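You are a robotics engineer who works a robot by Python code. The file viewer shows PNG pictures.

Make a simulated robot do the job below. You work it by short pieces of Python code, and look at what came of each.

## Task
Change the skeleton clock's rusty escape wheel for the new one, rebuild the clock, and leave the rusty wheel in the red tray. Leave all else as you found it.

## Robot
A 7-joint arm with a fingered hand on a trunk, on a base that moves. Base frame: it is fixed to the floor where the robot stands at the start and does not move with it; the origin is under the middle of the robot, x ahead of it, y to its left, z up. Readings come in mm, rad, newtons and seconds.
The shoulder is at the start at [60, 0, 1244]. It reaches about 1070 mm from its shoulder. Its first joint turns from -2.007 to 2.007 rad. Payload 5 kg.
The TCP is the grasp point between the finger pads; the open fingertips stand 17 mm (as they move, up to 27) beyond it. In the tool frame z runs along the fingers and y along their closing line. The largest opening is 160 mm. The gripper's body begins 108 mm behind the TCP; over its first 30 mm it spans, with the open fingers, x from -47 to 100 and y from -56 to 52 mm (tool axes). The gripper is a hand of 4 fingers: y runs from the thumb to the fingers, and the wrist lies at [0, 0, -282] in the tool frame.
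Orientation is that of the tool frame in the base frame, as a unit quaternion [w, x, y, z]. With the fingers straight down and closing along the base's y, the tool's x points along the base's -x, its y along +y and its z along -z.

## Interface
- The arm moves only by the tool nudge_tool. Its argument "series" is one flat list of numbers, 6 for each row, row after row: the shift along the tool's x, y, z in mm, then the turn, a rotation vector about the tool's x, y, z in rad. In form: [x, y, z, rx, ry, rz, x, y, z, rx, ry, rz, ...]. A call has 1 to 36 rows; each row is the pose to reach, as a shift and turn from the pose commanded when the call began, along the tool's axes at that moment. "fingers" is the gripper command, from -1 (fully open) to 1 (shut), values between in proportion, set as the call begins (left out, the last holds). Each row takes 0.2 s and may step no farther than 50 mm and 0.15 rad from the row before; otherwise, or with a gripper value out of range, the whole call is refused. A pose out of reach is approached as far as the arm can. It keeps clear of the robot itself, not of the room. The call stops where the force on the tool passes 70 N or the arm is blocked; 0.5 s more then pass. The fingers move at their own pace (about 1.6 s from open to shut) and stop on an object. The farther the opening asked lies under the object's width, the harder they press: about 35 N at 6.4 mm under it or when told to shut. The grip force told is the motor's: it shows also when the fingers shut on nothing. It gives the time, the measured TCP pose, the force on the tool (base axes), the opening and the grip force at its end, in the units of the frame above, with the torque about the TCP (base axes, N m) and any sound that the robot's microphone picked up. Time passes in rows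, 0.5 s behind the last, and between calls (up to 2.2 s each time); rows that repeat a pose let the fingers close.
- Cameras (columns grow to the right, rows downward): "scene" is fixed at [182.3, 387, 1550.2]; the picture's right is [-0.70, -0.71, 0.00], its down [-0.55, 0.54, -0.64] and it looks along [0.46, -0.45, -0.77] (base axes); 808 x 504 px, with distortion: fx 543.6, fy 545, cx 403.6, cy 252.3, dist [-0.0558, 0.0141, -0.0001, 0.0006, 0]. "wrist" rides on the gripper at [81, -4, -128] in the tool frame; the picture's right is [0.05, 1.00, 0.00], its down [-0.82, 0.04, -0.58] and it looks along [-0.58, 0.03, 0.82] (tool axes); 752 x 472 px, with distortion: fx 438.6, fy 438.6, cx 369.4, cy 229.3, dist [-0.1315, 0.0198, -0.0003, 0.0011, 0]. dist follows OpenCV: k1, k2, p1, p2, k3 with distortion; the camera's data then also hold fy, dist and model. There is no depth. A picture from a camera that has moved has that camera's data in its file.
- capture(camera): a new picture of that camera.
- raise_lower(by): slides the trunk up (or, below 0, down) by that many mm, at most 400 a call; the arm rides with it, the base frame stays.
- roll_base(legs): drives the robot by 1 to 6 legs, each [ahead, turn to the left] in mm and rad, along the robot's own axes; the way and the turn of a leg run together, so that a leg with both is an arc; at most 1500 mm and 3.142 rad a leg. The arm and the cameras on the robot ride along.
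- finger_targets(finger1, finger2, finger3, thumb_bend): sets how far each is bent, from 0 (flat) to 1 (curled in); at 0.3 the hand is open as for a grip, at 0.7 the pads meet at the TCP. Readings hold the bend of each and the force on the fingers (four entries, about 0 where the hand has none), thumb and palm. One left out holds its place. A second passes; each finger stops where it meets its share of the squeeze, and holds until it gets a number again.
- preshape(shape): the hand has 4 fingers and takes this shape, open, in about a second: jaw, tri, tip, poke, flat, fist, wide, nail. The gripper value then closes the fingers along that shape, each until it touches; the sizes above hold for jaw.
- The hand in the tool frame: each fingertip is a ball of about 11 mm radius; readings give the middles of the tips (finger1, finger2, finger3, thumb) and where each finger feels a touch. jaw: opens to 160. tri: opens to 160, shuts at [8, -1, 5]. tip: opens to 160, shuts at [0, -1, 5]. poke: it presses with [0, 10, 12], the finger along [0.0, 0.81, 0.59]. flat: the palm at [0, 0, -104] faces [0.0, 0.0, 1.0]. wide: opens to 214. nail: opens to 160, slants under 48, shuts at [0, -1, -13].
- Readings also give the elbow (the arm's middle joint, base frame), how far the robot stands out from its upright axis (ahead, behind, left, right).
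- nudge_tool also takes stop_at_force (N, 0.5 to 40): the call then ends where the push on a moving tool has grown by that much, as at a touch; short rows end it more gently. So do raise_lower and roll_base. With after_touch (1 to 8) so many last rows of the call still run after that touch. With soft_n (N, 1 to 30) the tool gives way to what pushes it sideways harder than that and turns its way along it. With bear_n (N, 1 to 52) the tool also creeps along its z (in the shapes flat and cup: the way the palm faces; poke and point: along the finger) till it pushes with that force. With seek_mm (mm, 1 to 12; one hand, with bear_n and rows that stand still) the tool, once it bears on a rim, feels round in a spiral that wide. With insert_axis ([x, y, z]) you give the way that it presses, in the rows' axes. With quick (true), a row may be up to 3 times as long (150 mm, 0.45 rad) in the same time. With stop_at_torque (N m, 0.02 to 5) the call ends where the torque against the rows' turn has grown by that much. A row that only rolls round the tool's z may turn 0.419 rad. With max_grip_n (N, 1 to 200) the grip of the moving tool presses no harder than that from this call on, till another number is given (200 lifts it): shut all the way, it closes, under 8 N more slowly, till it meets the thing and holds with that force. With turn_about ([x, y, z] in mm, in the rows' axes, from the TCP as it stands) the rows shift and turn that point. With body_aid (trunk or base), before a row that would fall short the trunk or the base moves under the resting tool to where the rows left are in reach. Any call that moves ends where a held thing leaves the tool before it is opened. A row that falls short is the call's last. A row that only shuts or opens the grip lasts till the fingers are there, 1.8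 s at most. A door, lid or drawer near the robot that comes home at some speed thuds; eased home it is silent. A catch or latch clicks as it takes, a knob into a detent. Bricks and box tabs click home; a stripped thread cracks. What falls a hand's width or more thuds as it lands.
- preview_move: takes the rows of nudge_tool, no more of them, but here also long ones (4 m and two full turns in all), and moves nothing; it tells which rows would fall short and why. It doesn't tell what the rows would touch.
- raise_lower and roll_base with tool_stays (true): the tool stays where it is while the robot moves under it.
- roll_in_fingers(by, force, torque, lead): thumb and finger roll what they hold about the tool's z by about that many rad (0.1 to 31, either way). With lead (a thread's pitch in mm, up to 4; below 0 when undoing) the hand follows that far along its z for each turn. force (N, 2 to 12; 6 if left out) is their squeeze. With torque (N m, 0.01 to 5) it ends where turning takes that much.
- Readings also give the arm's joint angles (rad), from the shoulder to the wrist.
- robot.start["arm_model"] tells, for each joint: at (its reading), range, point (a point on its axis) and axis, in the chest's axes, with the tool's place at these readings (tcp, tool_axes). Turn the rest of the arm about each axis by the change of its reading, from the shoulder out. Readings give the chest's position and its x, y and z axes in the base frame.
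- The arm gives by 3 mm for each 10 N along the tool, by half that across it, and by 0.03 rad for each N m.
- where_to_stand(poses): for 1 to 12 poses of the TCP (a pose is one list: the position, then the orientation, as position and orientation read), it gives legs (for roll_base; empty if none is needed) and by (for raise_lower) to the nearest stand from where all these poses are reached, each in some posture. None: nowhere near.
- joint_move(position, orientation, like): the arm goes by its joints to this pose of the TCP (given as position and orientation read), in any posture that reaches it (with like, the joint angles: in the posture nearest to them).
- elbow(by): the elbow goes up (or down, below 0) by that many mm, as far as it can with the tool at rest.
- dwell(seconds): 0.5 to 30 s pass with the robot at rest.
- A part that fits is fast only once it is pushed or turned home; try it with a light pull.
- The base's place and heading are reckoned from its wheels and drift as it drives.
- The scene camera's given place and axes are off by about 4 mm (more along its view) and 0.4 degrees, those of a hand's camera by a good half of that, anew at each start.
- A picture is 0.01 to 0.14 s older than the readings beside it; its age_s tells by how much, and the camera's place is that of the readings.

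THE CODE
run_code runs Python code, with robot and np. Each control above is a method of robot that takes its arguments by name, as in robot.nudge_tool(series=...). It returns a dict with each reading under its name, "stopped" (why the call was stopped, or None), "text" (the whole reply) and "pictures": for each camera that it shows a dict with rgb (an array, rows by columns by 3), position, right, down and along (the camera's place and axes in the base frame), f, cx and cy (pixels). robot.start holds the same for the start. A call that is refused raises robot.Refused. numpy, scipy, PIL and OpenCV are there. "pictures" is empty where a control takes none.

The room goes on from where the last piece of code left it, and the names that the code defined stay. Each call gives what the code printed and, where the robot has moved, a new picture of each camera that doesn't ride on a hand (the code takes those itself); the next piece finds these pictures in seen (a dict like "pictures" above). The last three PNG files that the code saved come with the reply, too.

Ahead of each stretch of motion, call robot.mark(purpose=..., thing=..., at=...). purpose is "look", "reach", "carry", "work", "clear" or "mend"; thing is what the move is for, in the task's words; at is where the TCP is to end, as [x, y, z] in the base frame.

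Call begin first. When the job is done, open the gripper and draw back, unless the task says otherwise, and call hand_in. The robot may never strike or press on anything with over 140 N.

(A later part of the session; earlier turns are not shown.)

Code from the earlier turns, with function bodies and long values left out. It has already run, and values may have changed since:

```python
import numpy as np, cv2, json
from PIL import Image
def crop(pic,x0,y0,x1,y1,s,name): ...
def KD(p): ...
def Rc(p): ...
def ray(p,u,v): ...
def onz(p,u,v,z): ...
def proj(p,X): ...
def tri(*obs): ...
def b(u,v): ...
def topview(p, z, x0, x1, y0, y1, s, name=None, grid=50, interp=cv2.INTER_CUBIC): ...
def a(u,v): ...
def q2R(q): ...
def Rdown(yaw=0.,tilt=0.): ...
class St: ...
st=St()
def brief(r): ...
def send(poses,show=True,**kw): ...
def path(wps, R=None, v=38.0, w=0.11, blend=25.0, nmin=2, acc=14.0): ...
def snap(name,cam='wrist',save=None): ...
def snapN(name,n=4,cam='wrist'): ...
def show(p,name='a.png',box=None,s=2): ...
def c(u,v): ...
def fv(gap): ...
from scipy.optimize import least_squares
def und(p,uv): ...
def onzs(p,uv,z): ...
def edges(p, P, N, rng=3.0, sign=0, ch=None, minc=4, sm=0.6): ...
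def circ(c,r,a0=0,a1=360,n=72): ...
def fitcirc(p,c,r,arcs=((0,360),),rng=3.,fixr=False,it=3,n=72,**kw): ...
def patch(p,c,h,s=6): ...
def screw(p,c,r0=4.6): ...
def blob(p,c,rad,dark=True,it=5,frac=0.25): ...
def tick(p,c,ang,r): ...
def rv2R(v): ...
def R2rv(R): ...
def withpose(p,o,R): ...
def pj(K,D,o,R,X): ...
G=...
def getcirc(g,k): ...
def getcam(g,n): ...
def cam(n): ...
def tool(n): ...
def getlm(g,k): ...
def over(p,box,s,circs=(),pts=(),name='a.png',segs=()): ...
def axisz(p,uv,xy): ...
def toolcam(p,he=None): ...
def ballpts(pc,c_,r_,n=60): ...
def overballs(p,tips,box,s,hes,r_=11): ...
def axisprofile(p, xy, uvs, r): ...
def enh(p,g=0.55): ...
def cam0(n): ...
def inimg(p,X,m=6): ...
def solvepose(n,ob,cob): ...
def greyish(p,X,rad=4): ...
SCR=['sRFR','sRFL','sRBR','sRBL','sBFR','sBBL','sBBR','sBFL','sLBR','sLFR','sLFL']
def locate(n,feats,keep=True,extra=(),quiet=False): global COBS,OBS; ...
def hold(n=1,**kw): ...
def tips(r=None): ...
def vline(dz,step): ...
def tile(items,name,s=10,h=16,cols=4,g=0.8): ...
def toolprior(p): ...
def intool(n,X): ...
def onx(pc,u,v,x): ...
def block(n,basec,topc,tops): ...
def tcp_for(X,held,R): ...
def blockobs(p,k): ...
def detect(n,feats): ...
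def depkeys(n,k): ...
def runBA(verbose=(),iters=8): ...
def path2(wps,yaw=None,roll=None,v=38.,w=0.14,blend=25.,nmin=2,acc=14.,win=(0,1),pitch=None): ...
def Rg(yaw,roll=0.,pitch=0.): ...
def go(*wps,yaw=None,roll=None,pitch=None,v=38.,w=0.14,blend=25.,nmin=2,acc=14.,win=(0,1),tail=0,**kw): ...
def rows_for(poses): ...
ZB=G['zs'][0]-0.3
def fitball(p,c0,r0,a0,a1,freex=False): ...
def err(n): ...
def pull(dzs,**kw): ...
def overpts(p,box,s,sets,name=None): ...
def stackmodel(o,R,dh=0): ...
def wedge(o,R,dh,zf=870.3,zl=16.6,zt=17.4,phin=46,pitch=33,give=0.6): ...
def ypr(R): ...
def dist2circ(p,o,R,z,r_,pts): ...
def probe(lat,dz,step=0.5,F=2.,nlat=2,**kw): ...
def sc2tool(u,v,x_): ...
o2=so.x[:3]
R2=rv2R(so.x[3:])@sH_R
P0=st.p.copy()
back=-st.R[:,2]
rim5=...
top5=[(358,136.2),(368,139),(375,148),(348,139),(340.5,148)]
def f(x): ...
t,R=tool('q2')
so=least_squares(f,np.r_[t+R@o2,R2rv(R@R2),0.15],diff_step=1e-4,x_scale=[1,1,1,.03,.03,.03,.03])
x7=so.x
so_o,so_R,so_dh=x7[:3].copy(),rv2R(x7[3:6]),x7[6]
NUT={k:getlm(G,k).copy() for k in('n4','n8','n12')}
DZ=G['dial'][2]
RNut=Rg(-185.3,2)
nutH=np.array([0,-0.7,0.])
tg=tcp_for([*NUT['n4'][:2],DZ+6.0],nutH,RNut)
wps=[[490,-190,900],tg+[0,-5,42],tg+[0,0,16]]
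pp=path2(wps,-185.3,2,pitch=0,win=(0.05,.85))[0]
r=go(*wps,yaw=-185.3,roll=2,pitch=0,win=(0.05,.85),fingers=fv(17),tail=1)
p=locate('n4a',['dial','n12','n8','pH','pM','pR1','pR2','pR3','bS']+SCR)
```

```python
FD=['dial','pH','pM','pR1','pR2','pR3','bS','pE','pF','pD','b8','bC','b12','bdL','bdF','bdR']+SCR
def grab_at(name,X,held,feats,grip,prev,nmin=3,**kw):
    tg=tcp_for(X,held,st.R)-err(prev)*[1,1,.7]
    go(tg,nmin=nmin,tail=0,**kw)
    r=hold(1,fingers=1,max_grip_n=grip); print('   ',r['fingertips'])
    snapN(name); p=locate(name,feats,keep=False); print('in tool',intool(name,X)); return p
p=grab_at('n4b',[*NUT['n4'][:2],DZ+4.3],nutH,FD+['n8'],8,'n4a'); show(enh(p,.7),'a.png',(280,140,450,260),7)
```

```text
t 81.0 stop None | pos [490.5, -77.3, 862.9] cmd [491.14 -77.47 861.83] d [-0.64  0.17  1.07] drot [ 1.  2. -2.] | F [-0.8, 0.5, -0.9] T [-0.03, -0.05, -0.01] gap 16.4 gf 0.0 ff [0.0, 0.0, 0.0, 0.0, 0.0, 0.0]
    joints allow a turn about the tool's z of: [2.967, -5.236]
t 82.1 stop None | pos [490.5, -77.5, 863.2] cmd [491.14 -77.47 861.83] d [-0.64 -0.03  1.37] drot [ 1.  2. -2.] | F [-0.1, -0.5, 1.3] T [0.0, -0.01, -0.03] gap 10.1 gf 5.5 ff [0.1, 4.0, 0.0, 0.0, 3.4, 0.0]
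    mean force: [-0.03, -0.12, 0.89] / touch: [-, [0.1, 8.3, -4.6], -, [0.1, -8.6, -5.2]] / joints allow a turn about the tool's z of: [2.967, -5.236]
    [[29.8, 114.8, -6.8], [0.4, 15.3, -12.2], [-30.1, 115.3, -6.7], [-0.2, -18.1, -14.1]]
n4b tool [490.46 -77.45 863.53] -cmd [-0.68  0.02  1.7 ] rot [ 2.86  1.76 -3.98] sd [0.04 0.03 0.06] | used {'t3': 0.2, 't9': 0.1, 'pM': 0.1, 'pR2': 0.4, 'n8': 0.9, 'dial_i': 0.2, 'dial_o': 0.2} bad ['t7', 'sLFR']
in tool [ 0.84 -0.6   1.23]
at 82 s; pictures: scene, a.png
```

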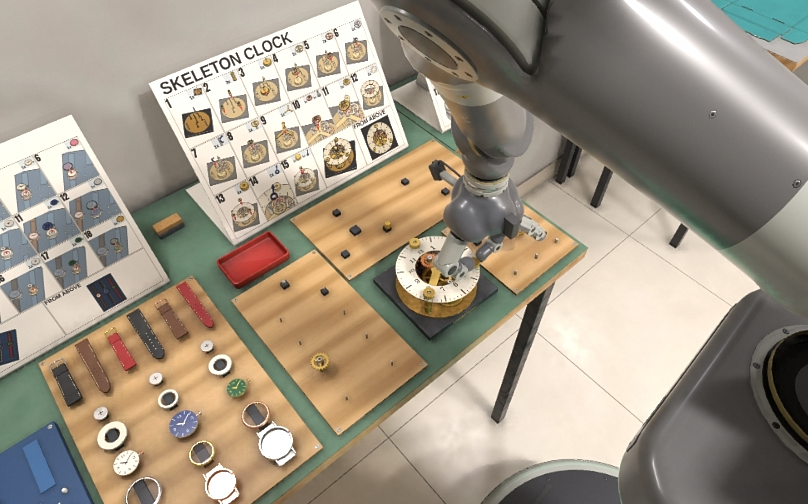

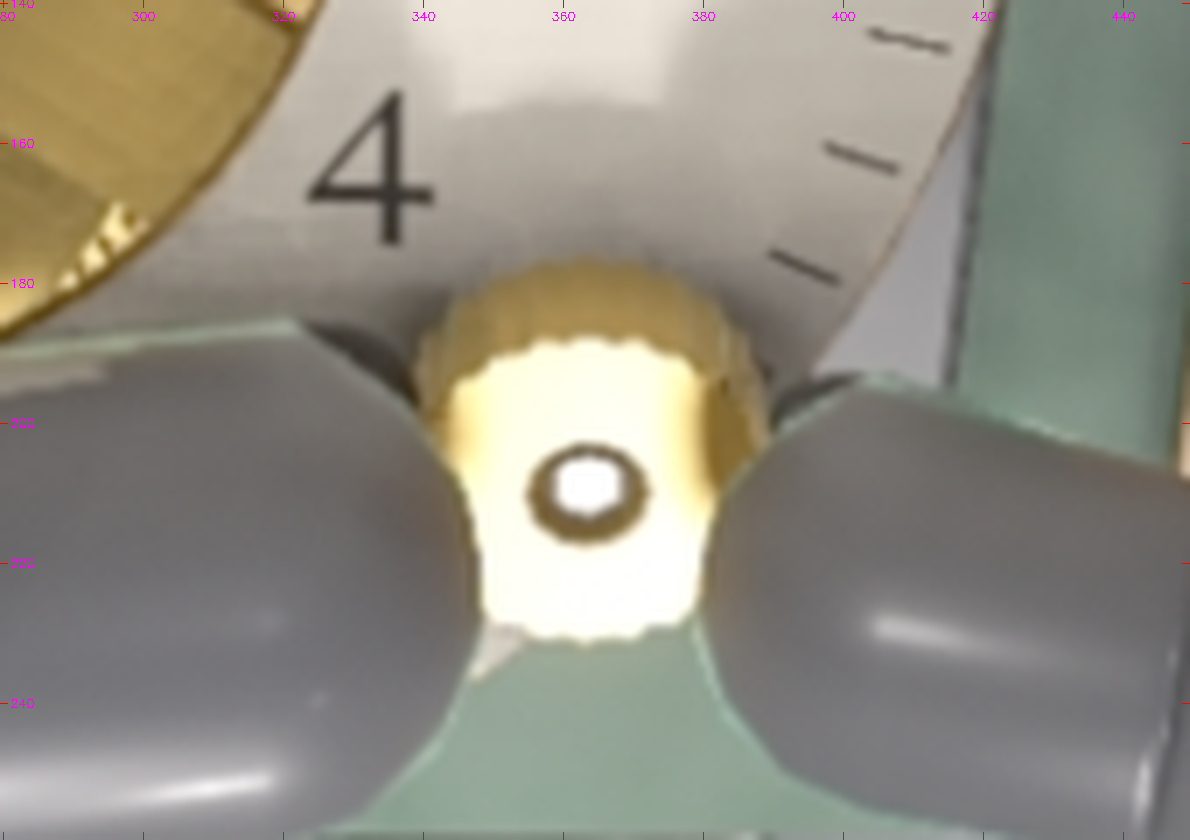

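```python
p=snapN('n4chk')
show(p,'a.png',None,1.6)
X=np.array(NUT['n4']) if isinstance(NUT,dict) else NUT
print(X)
uv=proj(p,np.array([491.35,-76.98,866]))
print(uv)
u,v=np.array(uv).ravel()[:2].astype(int)
show(p,'b.png',(u-90,v-70,u+90,v+70),6)
s=snapN('sc',cam='scene'); show(s,'c.png',None,1.6)
print(FD)
```

```text
[491.35 -76.98 867.79]
[367.99 206.06]
['dial', 'pH', 'pM', 'pR1', 'pR2', 'pR3', 'bS', 'pE', 'pF', 'pD', 'b8', 'bC', 'b12', 'bdL', 'bdF', 'bdR', 'sRFR', 'sRFL', 'sRBR', 'sRBL', 'sBFR', 'sBBL', 'sBBR', 'sBFL', 'sLBR', 'sLFR', 'sLFL']
at 82 s; pictures: a.png, b.png, c.png
```

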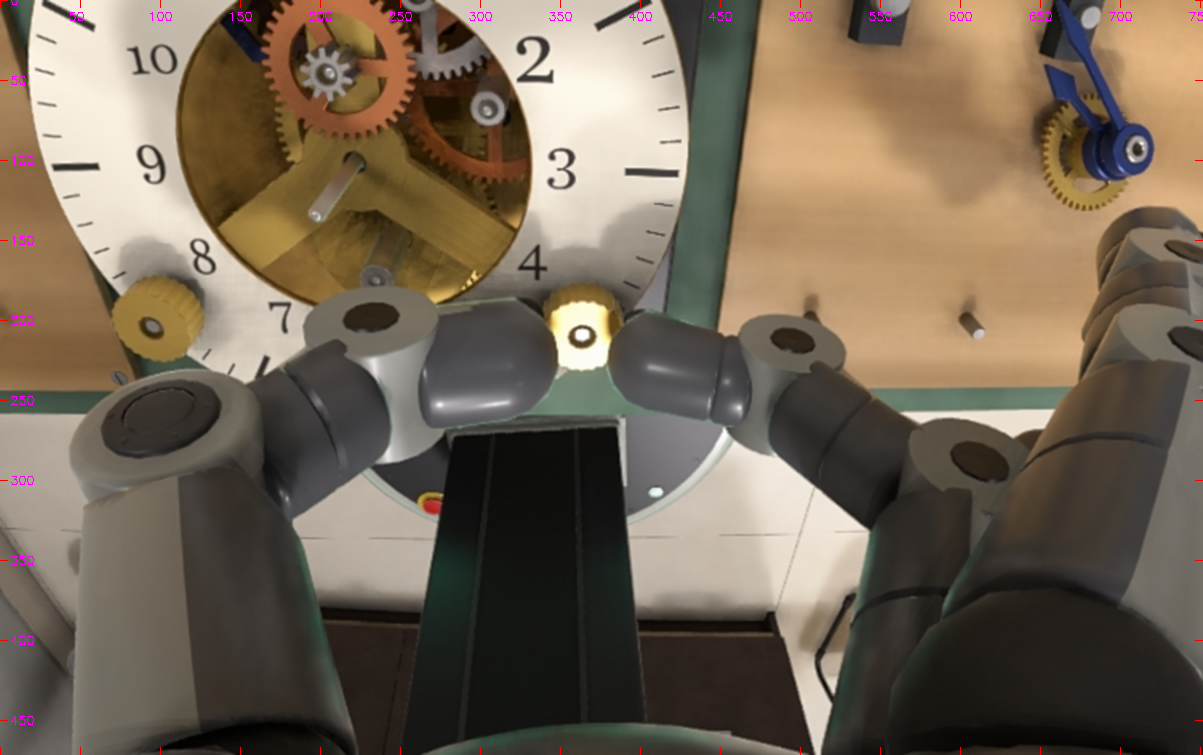

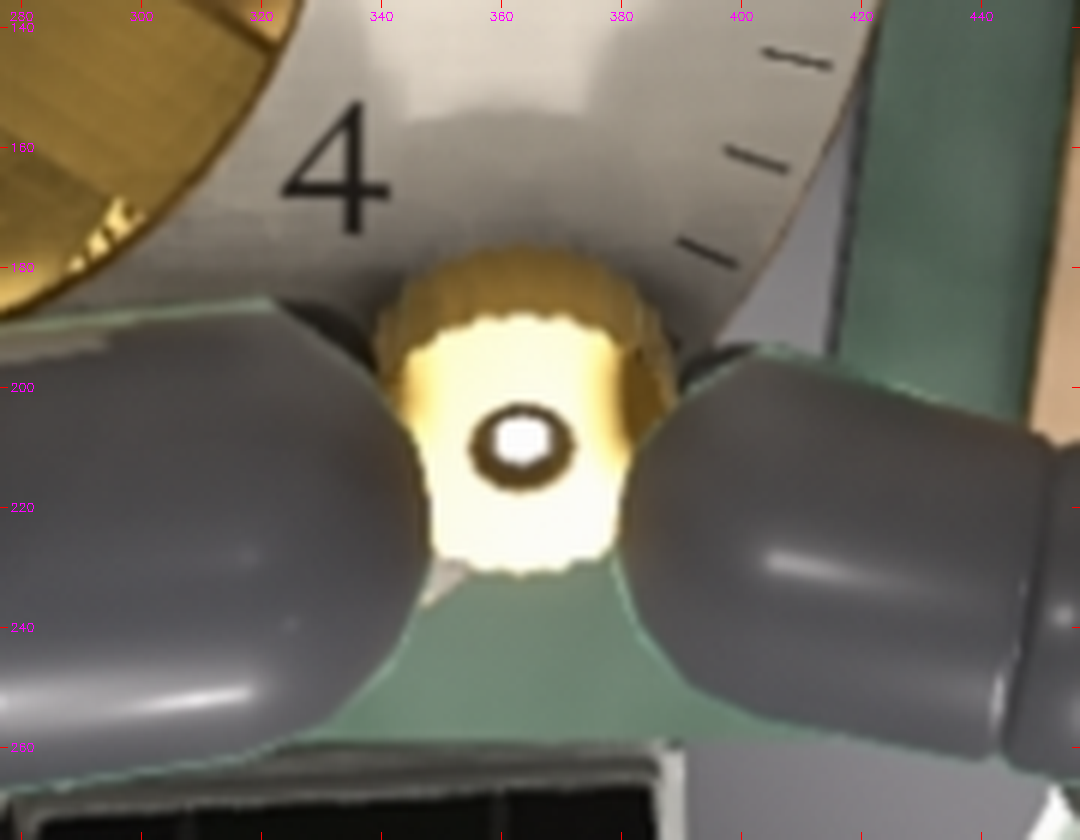

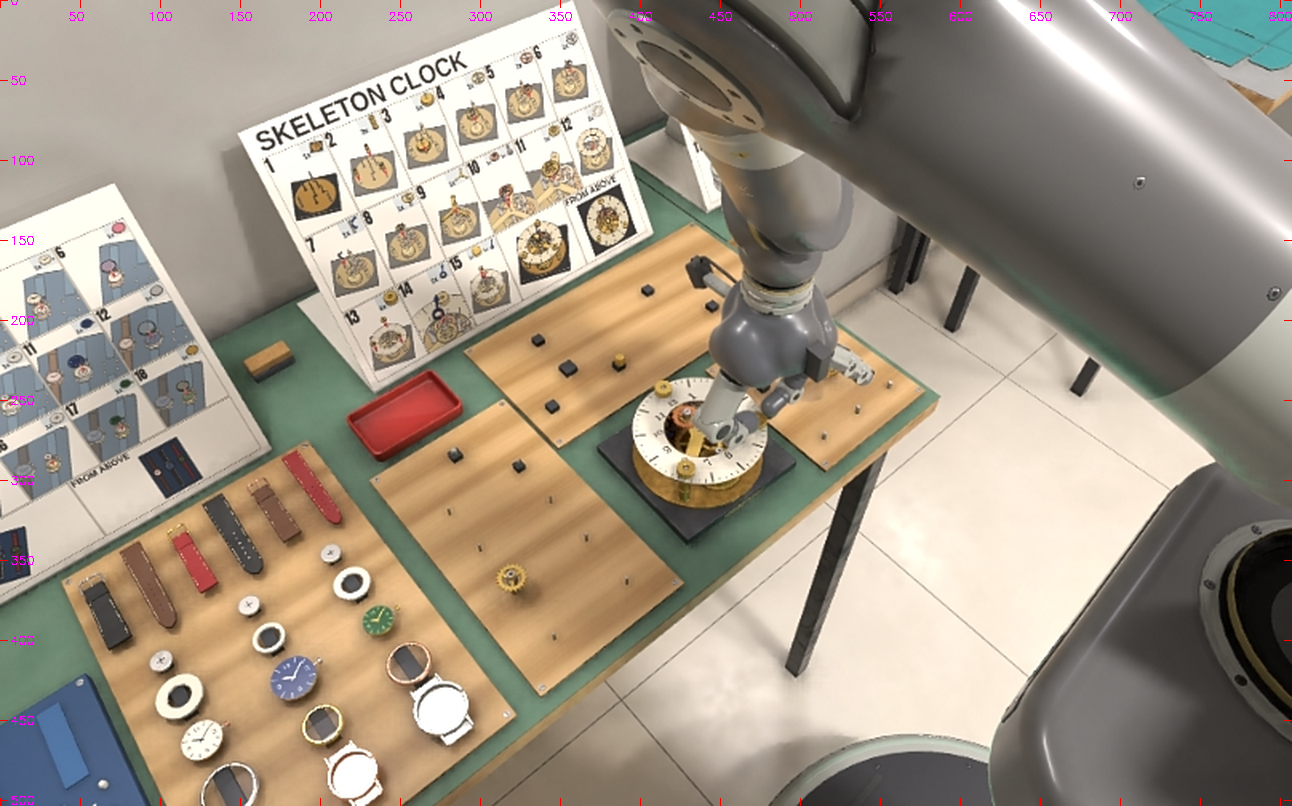

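```python
robot.mark(purpose='work',thing="the dial's nut at 4 o'clock",at=[491.1,-77.5,878])
r=pull([0.8,1.6,2.2,2.6,2.6],fingers=1,max_grip_n=8)
print(r['fingertips'])
p=snapN('n4a'); 
try:
    locate('n4a',FD,keep=False); print(intool('n4a',NUT['n4']))
except Exception as e: print(e)
show(p,'b.png',(280,140,460,280),6)
```

```text
t 83.5 stop None | pos [489.4, -77.6, 864.0] cmd [491.14 -77.47 864.43] d [-1.74 -0.13 -0.43] drot [ 1.  2. -2.] | F [0.3, -1.1, -3.8] T [0.01, 0.0, 0.0] gap 7.9 gf 8.1 ff [0.1, 5.3, 0.0, 0.0, 5.0, 0.0]
    touch: [-, [1.1, 7.8, -2.8], -, [1.3, -8.8, -1.7]] / joints allow a turn about the tool's z of: [2.967, -5.236]
[[30.8, 96.5, 3.5], [0.1, 15.2, -11.1], [-30.2, 98.5, 3.2], [-0.2, -18.1, -14.1]]
n4a tool [490.42 -77.53 865.18] -cmd [-0.72 -0.06  0.75] rot [ 3.42  1.75 -3.99] sd [0.04 0.03 0.06] | used {'t3': 0.3, 't9': 0.1, 'pM': 0.1, 'pR2': 0.3, 'sLFR': 0.1, 'dial_i': 0.2, 'dial_o': 0.2} bad ['t7', 'pR1']
[ 0.87 -0.56 -2.63]
at 84 s; pictures: scene, b.png
```

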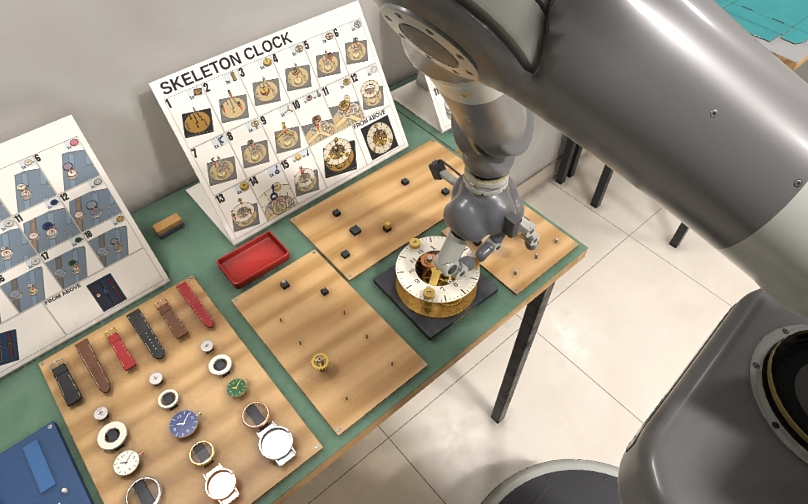

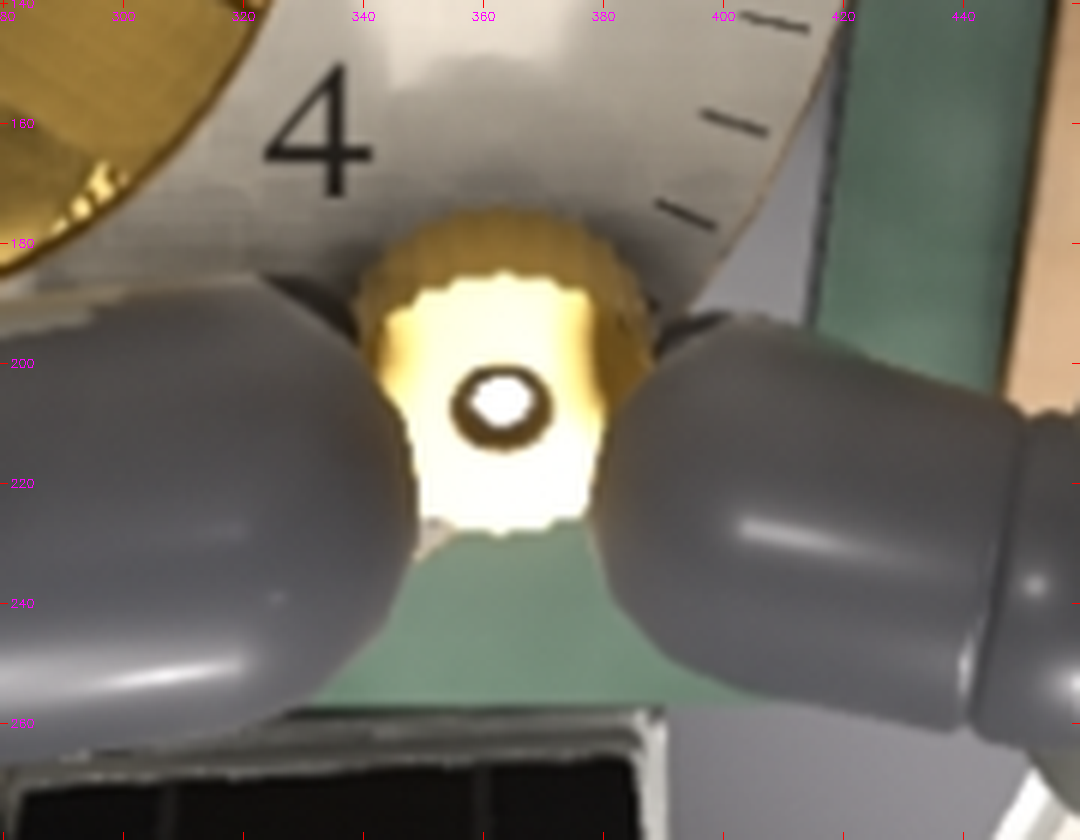

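```python
r=pull([0.7,1.5,2.5,3.5,4.2])
print(r['fingertips'],r.get('heard'))
p=snapN('n4b'); 
locate('n4b',FD,keep=False); print(intool('n4b',NUT['n4']))
show(p,'b.png',(280,140,460,280),6)
```

```text
t 85.2 stop stopped in row 5: the held thing left the tool; the commanded pose is now the measured one | pos [490.3, -76.5, 872.1] cmd [491.14 -77.47 868.63] d [-0.84  0.97  3.47] drot [ 1.  2. -2.] | F [0.0, 0.4, -0.4] T [0.01, -0.02, 0.0] gap 0.0 gf 5.2 ff [0.0, 0.1, 0.0, 0.1, 0.0, 0.1]
    joints allow a turn about the tool's z of: [2.967, -5.236] / stopped in row 5: the held thing left the tool; the commanded pose is now the measured one
[[30.0, 123.5, -12.7], [-0.6, 8.5, -12.0], [-30.1, 123.5, -13.2], [-0.8, -12.3, -13.6]] None
n4b tool [491.35 -77.96 870.71] -cmd [ 0.22 -0.49  2.09] rot [ 2.28  1.53 -3.85] sd [0.05 0.03 0.06] | used {'t3': 0.7, 't7': 0.1, 't9': 0.3, 'pM': 0.4, 'pR2': 0.3, 'pR3': 0.4, 'sLFR': 0.4, 'dial_i': 0.2, 'dial_o': 0.2} bad []
[-0.09 -1.08  2.89]
at 85 s; pictures: scene, b.png
```

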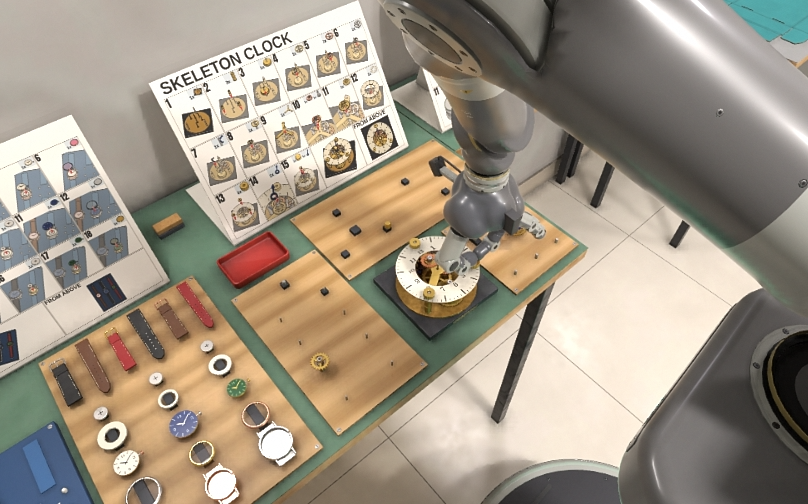

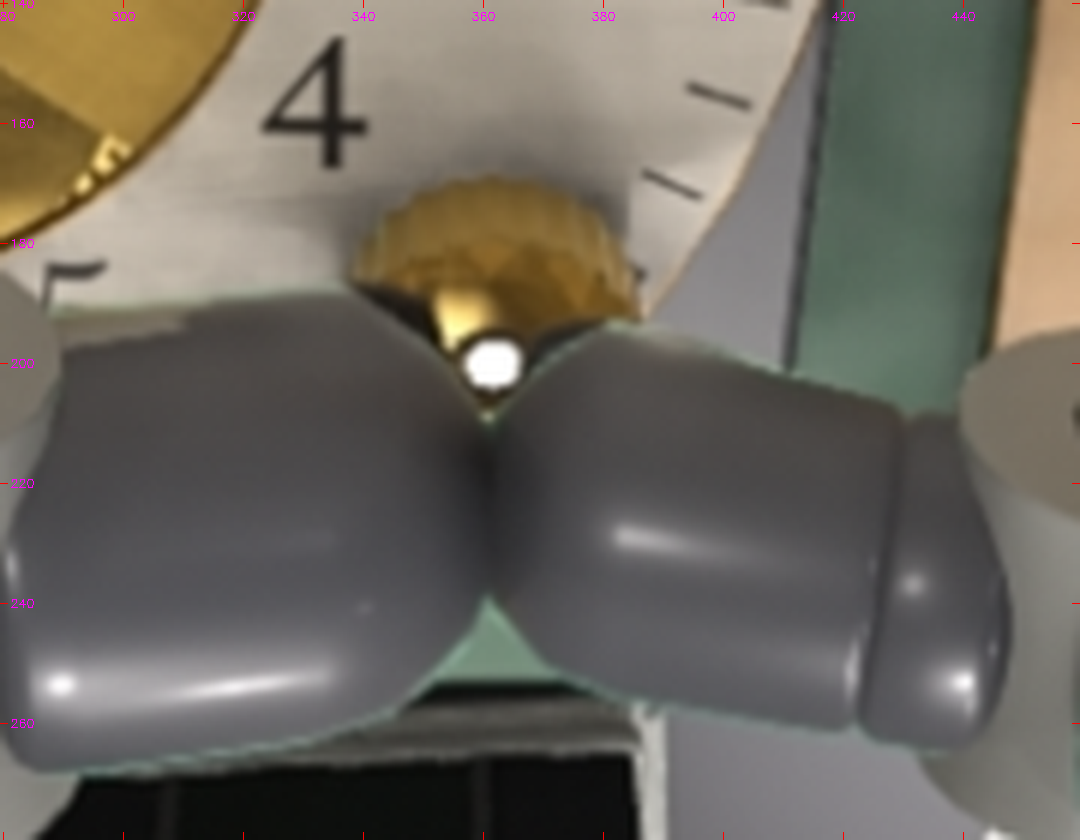

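```python
print({k:(v['rgb'].shape,np.round(v['position'])) for k,v in st.pics.items()})
print(st.last['text'])
for k in list(st.pics)[:4]:
    pass
import os; print(os.listdir('.'))
```

```text
{'w0': ((472, 752, 3), array([ 357., -286., 1085.])), 's0': ((504, 808, 3), array([ 182.,  387., 1550.])), 'card': ((472, 752, 3), array([ 565.,  -36., 1102.])), 'c1': ((472, 752, 3), array([ 463.,  -31., 1093.])), 's1': ((504, 808, 3), array([ 182.,  387., 1550.])), 'c2': ((472, 752, 3), array([ 446.,  -30., 1045.])), 's2': ((504, 808, 3), array([ 182.,  387., 1550.])), 'c2b': ((472, 752, 3), array([ 446.,  -30., 1045.])), 'c2c': ((472, 752, 3), array([ 446.,  -30., 1045.])), 'c3': ((472, 752, 3), array([ 448.,  -28., 1037.])), 'c4': ((472, 752, 3), array([ 448.,  -28., 1016.])), 'c5': ((472, 752, 3), array([ 448.,  -28., 1016.])), 'c6': ((472, 752, 3), array([ 449.,  -28., 1020.])), 'c7': ((472, 752, 3), array([ 427.,   25., 1044.])), 'k1': ((472, 752, 3), array([636., -12., 963.])), 'k2': ((472, 752, 3), array([599., -58., 957.])), 'k3': ((472, 752, 3), array([601., -58., 951.])), 'k4': ((472, 752, 3), array([601., -58., 951.])), 'm1': ((472, 752, 3), array([ 611.,  -33., 1039.])), 'm2': ((472, 752, 3), array([ 610.,  -34., 1013.])), 'm3': ((472, 752, 3), array([ 610.,  -33., 1013.])), 'm4': ((472, 752, 3), array([ 608.,  -32., 1031.])), 'm5': ((472, 752, 3), array([ 610.,  -33., 1048.])), 's3': ((504, 808, 3), array([ 182.,  387., 1550.])), 'm6': ((472, 752, 3), array([ 610.,  -33., 1048.])), 's4': ((504, 808, 3), array([ 182.,  387., 1550.])), 'r1': ((472, 752, 3), array([ 630., -156.,  964.])), 'r2': ((472, 752, 3), array([ 628., -157.,  944.])), 'r3': ((472, 752, 3), array([ 627., -157.,  939.])), 'r4': ((472, 752, 3), array([ 631., -156.,  941.])), 'r5': ((472, 752, 3),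 array([ 580., -126., 1022.])), 's5': ((504, 808, 3), array([ 182.,  387., 1550.])), 'r6': ((472, 752, 3), array([ 577., -134.,  991.])), 's6': ((504, 808, 3), array([ 182.,  387., 1550.])), 'r7': ((472, 752, 3), array([ 577., -134.,  986.])), 'r8': ((472, 752, 3), array([ 578., -132.,  987.])), 'r9': ((472, 752, 3), array([ 577., -132.,  992.])), 'q1': ((472, 752, 3), array([ 515., -195.,  982.])), 's7': ((504, 808, 3), array([ 182.,  387., 1550.])), 'q2': ((472, 752, 3), array([ 515., -195.,  970.])), 'q3': ((472, 752, 3), array([ 505., -184.,  991.])), 'n4a': ((472, 752, 3), array([572., -76., 994.])), 'n4b': ((472, 752, 3), array([572., -76., 999.])), 'n4chk': ((472, 752, 3), array([571., -77., 991.])), 'sc': ((504, 808, 3), array([ 182.,  387., 1550.]))}
t: 85.2
position: [490.3, -76.5, 872.1]
orientation: [0.017, 0.999, -0.047, -0.002]
force: [0.0, 0.4, -0.4]
wrist_torque: [0.01, -0.02, 0.0]
finger_gap: 0.0
grasp_force: 5.2
shape: nail
bend: [0.03, 0.75, 0.03, 0.84]
finger forces: [0.0, 0.1, 0.0, 0.1, 0.0, 0.1]
fingertips: [[30.0, 123.5, -12.7], [-0.6, 8.5, -12.0], [-30.1, 123.5, -13.2], [-0.8, -12.3, -13.6]]
joint angles: [-0.593, 0.967, -0.86, 2.131, 1.031, 0.796, 0.314]
elbow: [354.1, 162.3, 1443.3]
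joints allow a turn about the tool's z of: [2.967, -5.236]
trunk travel left (down, up): [-852.0, 138.0]
robot x, y, heading: [-3.9, -0.0, -0.003]
stands out: [599.0, 302.0, 345.0, 345.0]
chest position: [-0.3, -0.3, 1244.6]
chest axes: [[1.0, 0.0, -0.0001], [0.0, 1.0, 0.0], [0.0001, 0.0, 1.0]]
stopped in row 5: the held thing left the tool; the commanded pose is now the measured one
['now.json', '.link', '.new', 'a.png', '.mark', 'c.png', '.shown', 'printed.txt', 'pics', 'b.png']
at 85 s; pictures: none, as the robot has not moved
```

```python
p=st.pics['card']; show(p,'a.png',None,1.8)
```

```text
at 85 s; pictures: a.png
```

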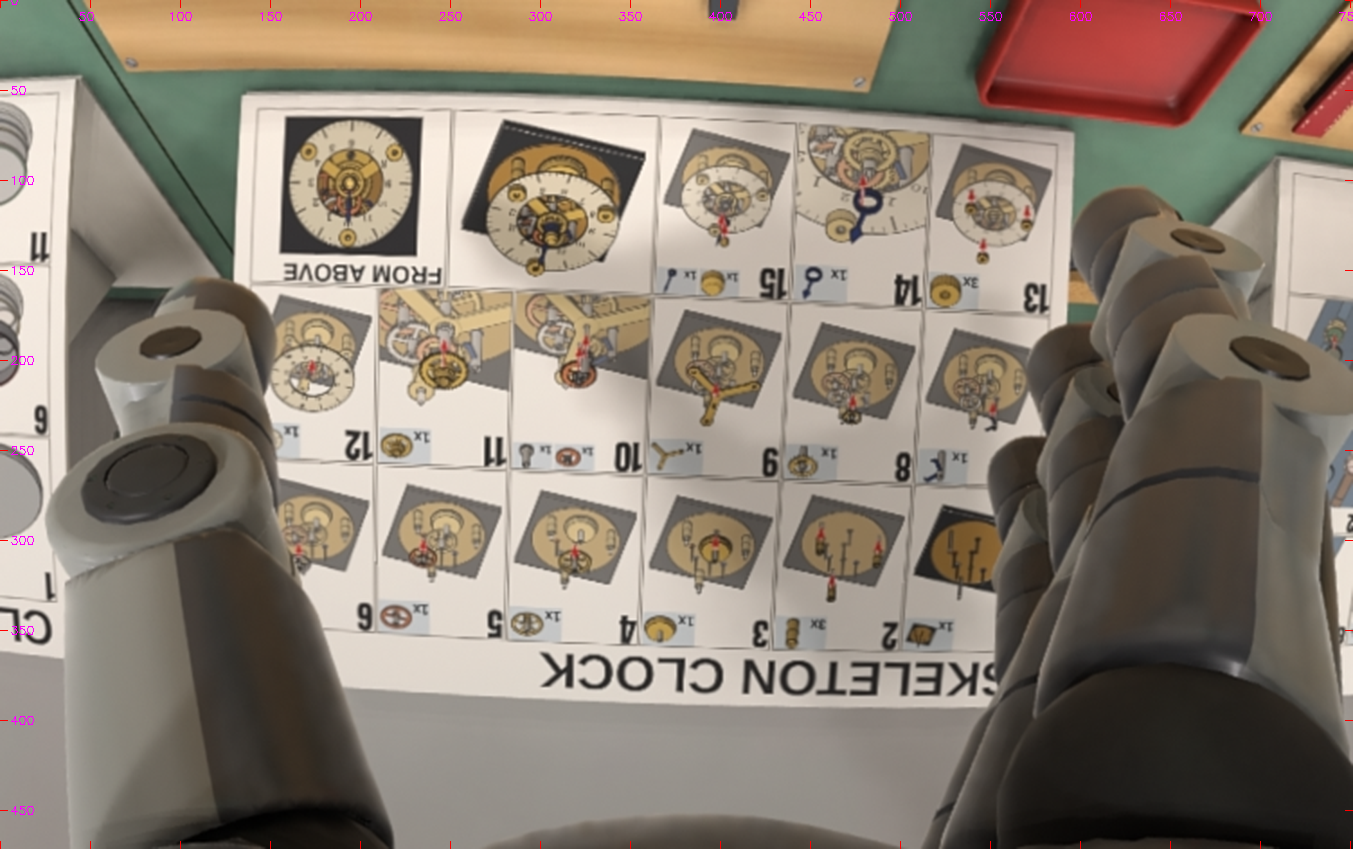

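```python
im=st.pics['card']['rgb']
I=Image.fromarray(im).crop((360,55,600,180)).rotate(180).resize((1440,750),Image.LANCZOS); I.save('a.png')
I=Image.fromarray(im).crop((140,150,480,275)).rotate(180).resize((1530,562),Image.LANCZOS); I.save('b.png')
```

```text
at 85 s; pictures: a.png, b.png
```

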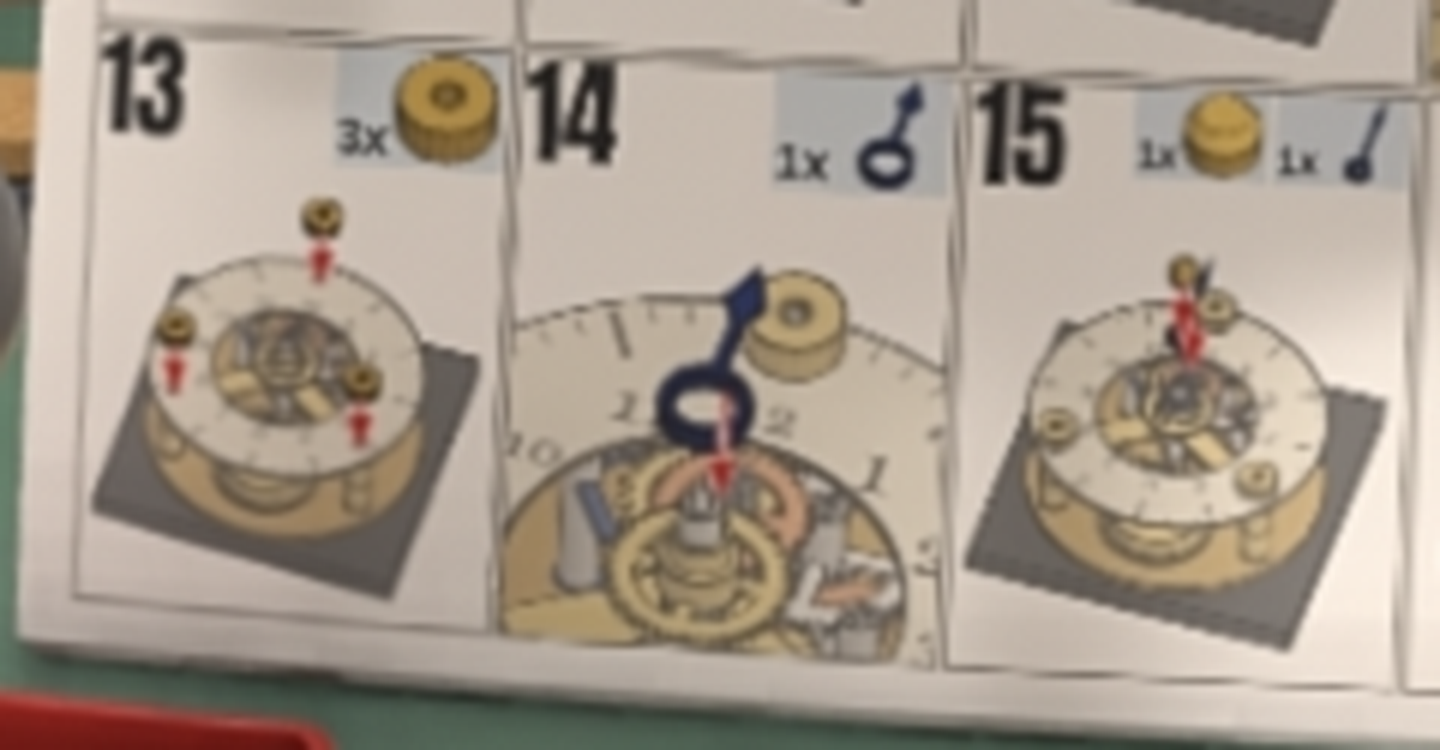

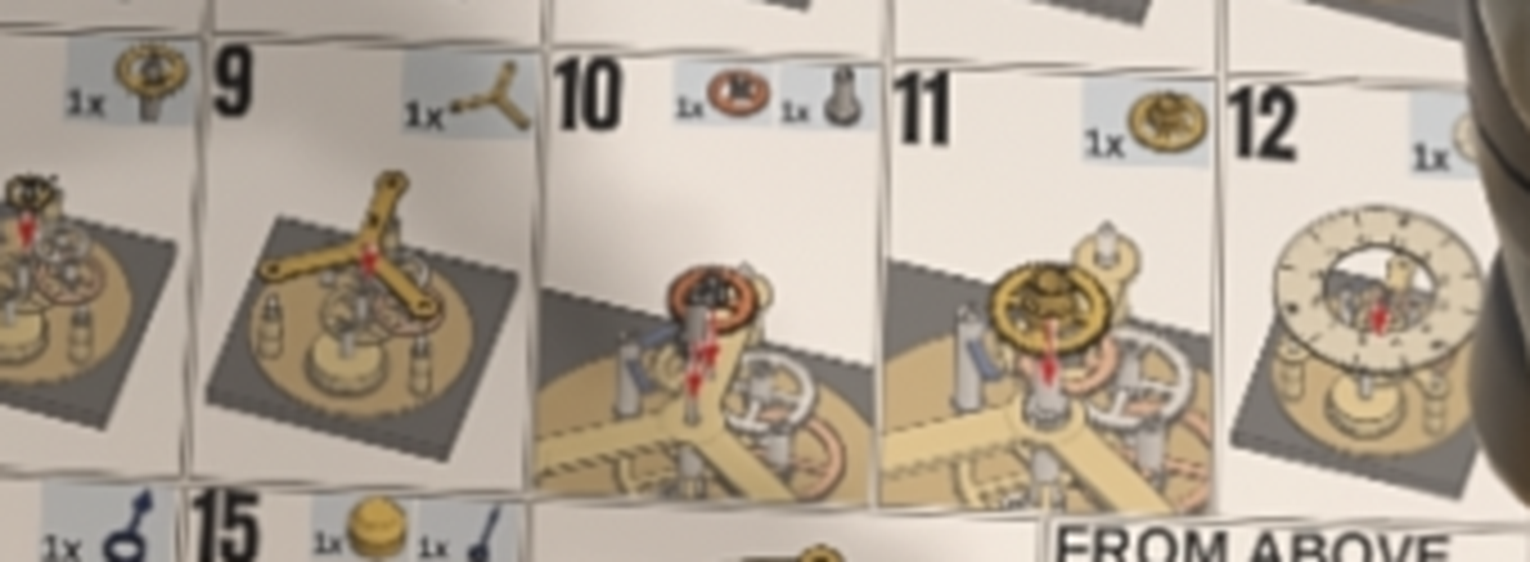

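```python
NT=868.4
t,Rt=tool('n4b')
st.p=t-np.array([-0.7,-0.05,0.5])
X=np.r_[NUT['n4'][:2],NT]
tg_true=tcp_for(X,[0,-0.6,-4.5],Rt); d=tg_true-t; print(tg_true,d)
robot.mark(purpose='mend',thing="the dial's nut at 4 o'clock",at=[float(x) for x in tg_true])
P0=st.p.copy()
r=send([(P0+[0,0,1],st.R),(P0+[0,0,1],st.R),(P0+d*[1,1,0],st.R),(P0+d*[1,1,.5],st.R),(P0+d,st.R)],fingers=fv(17))
p=snapN('n4c'); locate('n4c',FD,keep=False); print(intool('n4c',X), r['fingertips'])
show(p,'b.png',(280,140,460,280),6)
```

```text
[491.27 -77.72 863.92] [-0.08  0.24 -6.79]
t 86.6 stop None | pos [490.8, -76.5, 863.6] cmd [491.97 -77.67 863.42] d [-1.17  1.17  0.18] drot [ 1.  2. -2.] | F [-0.5, -0.3, -0.6] T [0.04, -0.02, -0.03] gap 15.5 gf 0.1 ff [0.0, 0.1, 0.0, 0.0, 0.0, 0.0]
    joints allow a turn about the tool's z of: [2.967, -5.236]
n4c tool [491.43 -77.46 864.19] -cmd [-0.54  0.21  0.77] rot [ 2.93  1.37 -3.8 ] sd [0.05 0.03 0.06] | used {'t3': 0.4, 't9': 0.1, 'pM': 0.1, 'pR2': 0.4, 'dial_i': 0.2, 'dial_o': 0.2} bad ['t7', 'sLFR']
[-0.13 -0.34 -4.22] [[29.2, 124.6, -15.2], [-0.7, 19.3, -10.7], [-29.8, 125.0, -14.9], [0.2, -21.1, -13.9]]
at 87 s; pictures: scene, b.png
```

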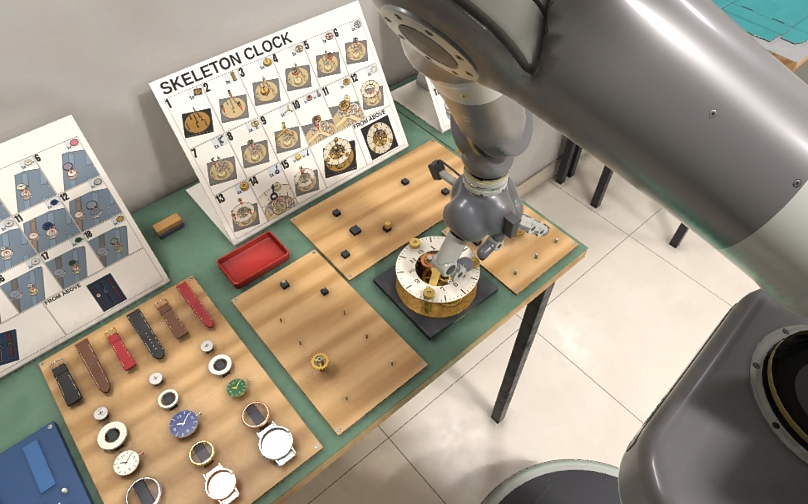

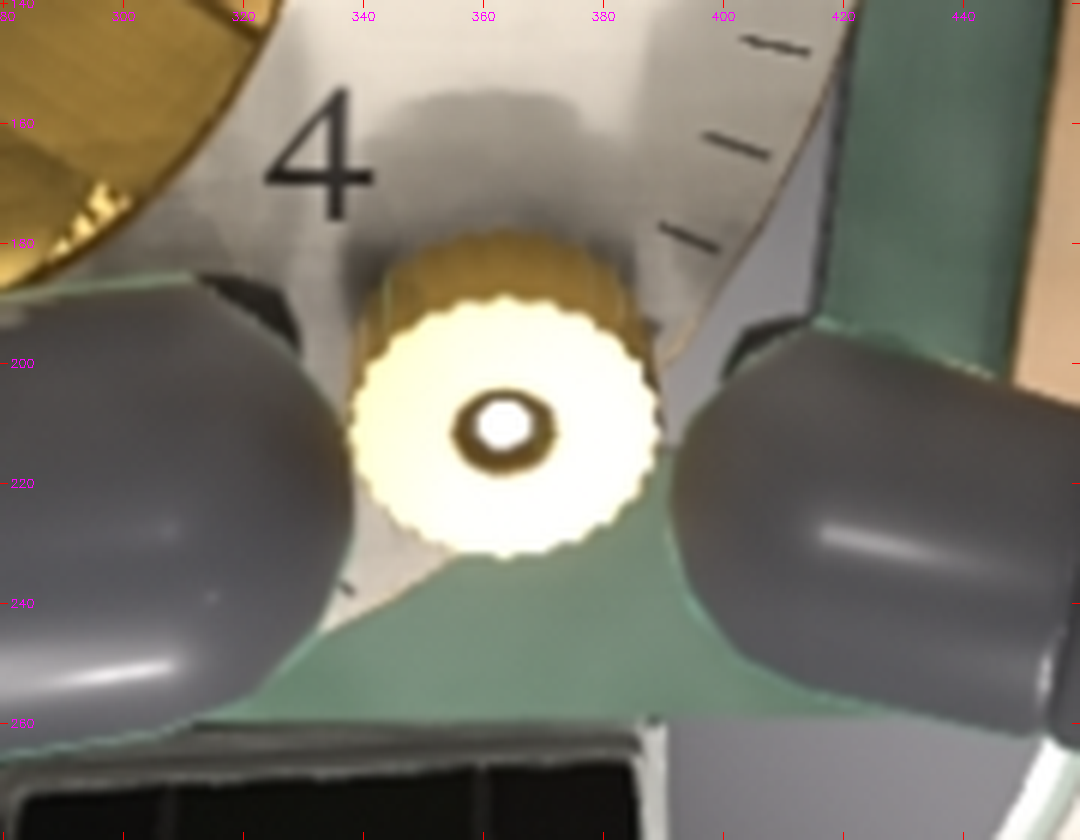

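```python
robot.mark(purpose='work',thing="the dial's nut at 4 o'clock",at=[491.3,-77.7,878])
r=send([(st.p+[0,-0.2,-0.5],st.R)]*3,fingers=1,max_grip_n=25); print(r['fingertips'])
p=snapN('n4d'); locate('n4d',FD,keep=False); print(intool('n4d',X))
show(p,'b.png',(280,140,460,280),6)
```

```text
t 88.1 stop None | pos [490.0, -77.5, 863.6] cmd [491.97 -77.87 862.92] d [-1.97  0.37  0.68] drot [ 1.  2. -2.] | F [1.6, 0.7, 2.4] T [-0.02, -0.02, -0.01] gap 9.1 gf 4.9 ff [0.0, 3.8, 0.1, 0.0, 4.4, 0.1]
    mean force: [1.37, 0.29, 1.94] / touch: [-, [0.4, 7.5, -3.3], -, [0.7, -10.0, -3.8]] / joints allow a turn about the tool's z of: [2.967, -5.236]
[[30.0, 119.6, -9.5], [0.1, 15.0, -12.1], [-29.6, 119.1, -8.7], [-0.5, -18.6, -14.2]]
n4d tool [491.19 -77.75 864.03] -cmd [-0.78  0.12  1.11] rot [ 3.01  1.6  -4.16] sd [0.05 0.03 0.06] | used {'t3': 0.4, 't9': 0.1, 'pM': 0.1, 'pR2': 0.4, 'dial_i': 0.2, 'dial_o': 0.3} bad ['t7', 'sLFR']
[ 0.08 -0.64 -4.39]
at 88 s; pictures: scene, b.png
```

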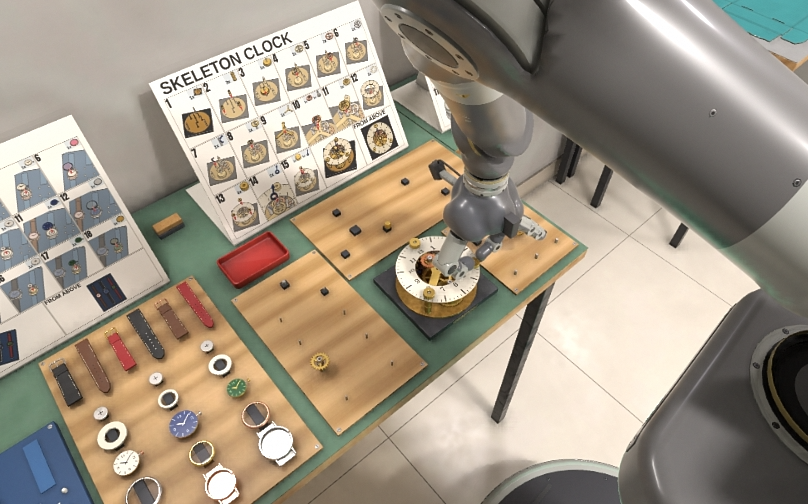

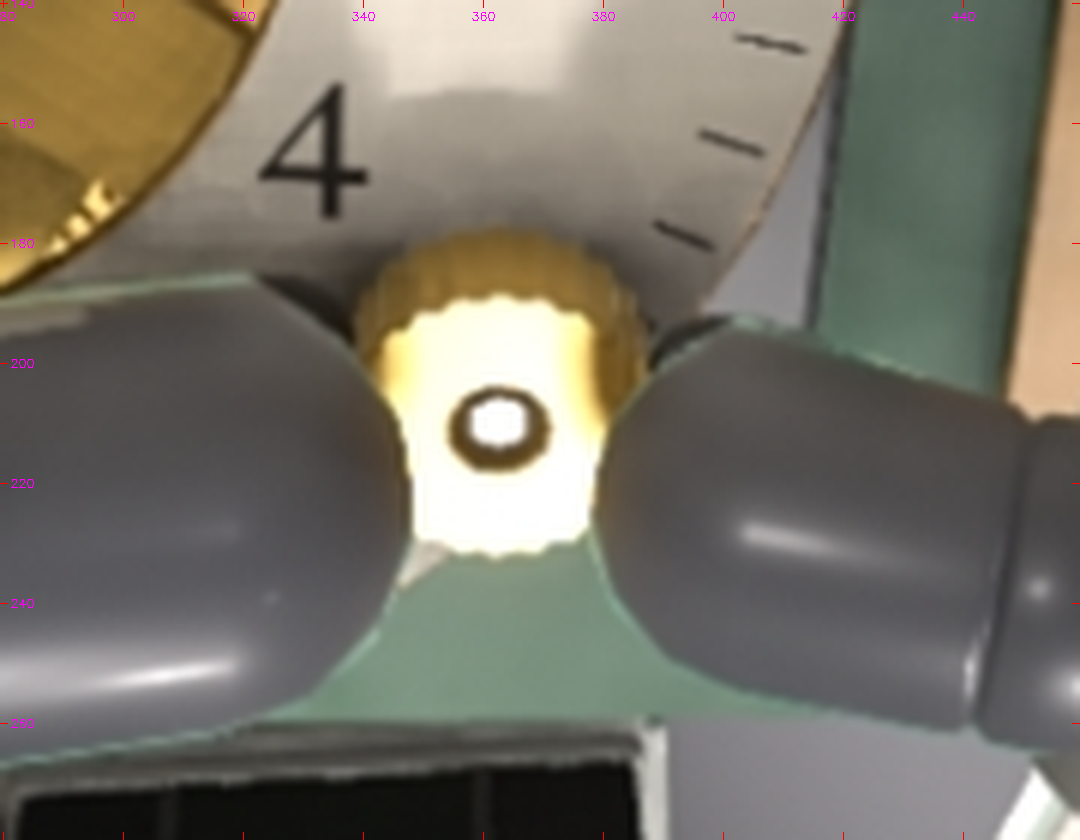

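```python
r=pull([0.6,1.1,1.3,1.3,1.3]); print(r['fingertips'])
p=snapN('n4e'); locate('n4e',FD,keep=False); print(intool('n4e',X))
show(p,'b.png',(280,140,460,280),6)
```

```text
t 89.2 stop None | pos [490.1, -77.5, 863.8] cmd [491.97 -77.87 864.22] d [-1.87  0.37 -0.42] drot [ 1.  2. -2.] | F [1.4, 0.3, 1.5] T [-0.01, -0.02, -0.05] gap 9.0 gf 4.5 ff [0.0, 3.8, 0.0, 0.1, 3.9, 0.1]
    mean force: [0.51, 0.6, 0.97] / touch: [-, [0.2, 8.2, -3.6], -, [-0.2, -9.3, -3.8]] / joints allow a turn about the tool's z of: [2.967, -5.236]
[[30.0, 119.6, -9.5], [0.1, 15.0, -12.1], [-30.1, 114.5, -5.8], [-0.5, -18.6, -14.2]]
n4e tool [491.21 -77.7  864.14] -cmd [-0.76  0.17 -0.08] rot [ 3.03  1.59 -4.21] sd [0.05 0.03 0.06] | used {'t3': 0.3, 't9': 0.2, 'pM': 0.1, 'pR2': 0.3, 'dial_i': 0.2, 'dial_o': 0.3} bad ['t7', 'pR3', 'sLFR']
[ 0.07 -0.6  -4.28]
at 89 s; pictures: scene, b.png
```

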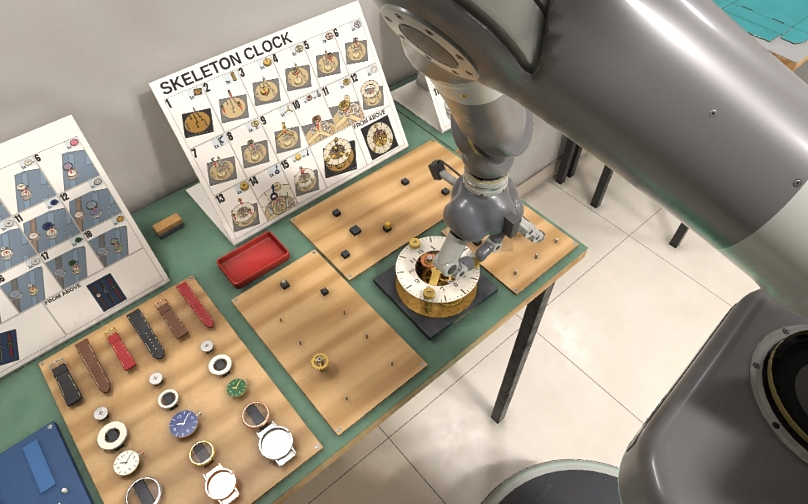

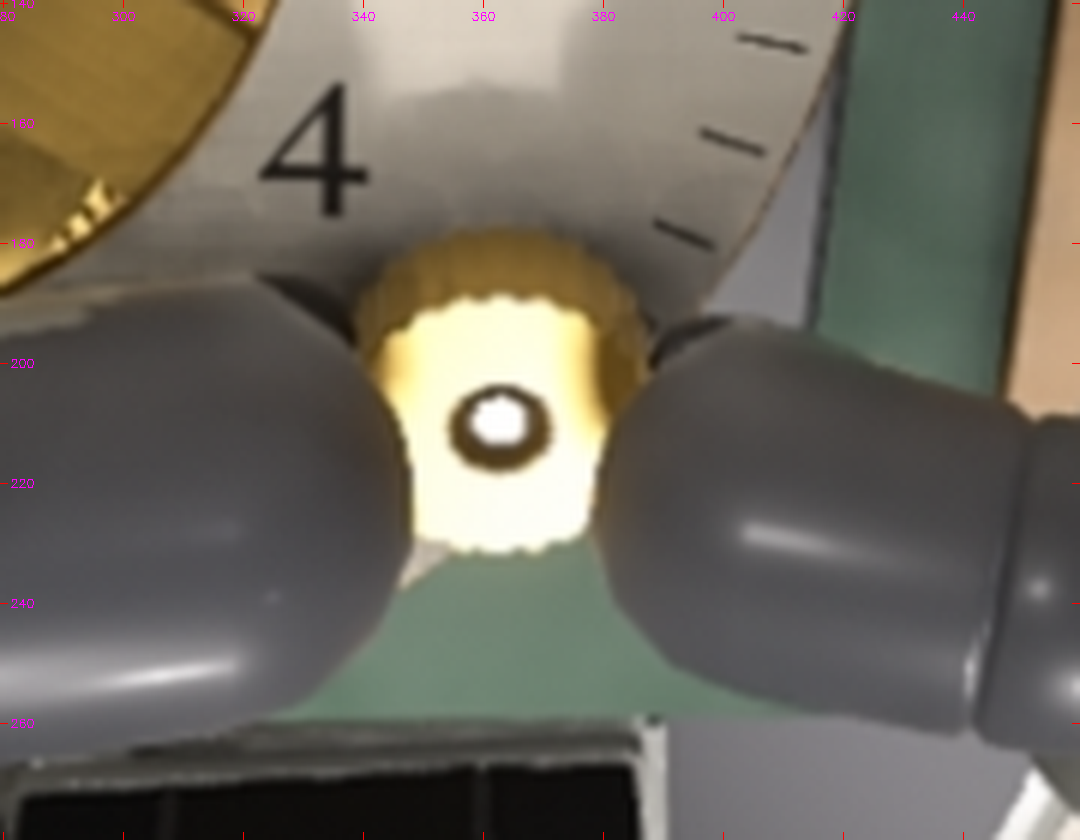

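```python
r=pull([0.5,0.9,0.9,0.9],fingers=1,max_grip_n=25); print(r['fingertips'])
p=snapN('n4f'); locate('n4f',FD,keep=False); print(intool('n4f',X))
show(p,'b.png',(280,140,460,280),6)
```

```text
t 90.5 stop None | pos [490.6, -77.5, 864.6] cmd [491.97 -77.87 865.12] d [-1.37  0.37 -0.52] drot [ 1.  2. -2.] | F [0.1, 0.3, -1.1] T [0.01, -0.01, 0.02] gap 7.6 gf 12.8 ff [0.0, 8.0, 0.0, 0.0, 8.1, 0.0]
    mean force: [-0.36, 0.03, -1.49] / touch: [-, [-0.2, 7.8, -2.0], -, [0.6, -8.5, -2.8]] / joints allow a turn about the tool's z of: [2.967, -5.236]
[[29.0, 113.5, -5.2], [0.7, 14.8, -10.1], [-30.0, 117.2, -8.6], [-0.7, -17.2, -12.6]]
n4f tool [491.19 -77.6  864.87] -cmd [-0.79  0.27 -0.25] rot [ 2.72  1.89 -3.94] sd [0.05 0.03 0.06] | used {'t3': 0.3, 't9': 0.1, 'pM': 0.1, 'pR2': 0.2, 'dial_i': 0.2, 'dial_o': 0.2} bad ['t7', 'sLFR']
[ 0.1  -0.53 -3.54]
at 90 s; pictures: scene, b.png
```

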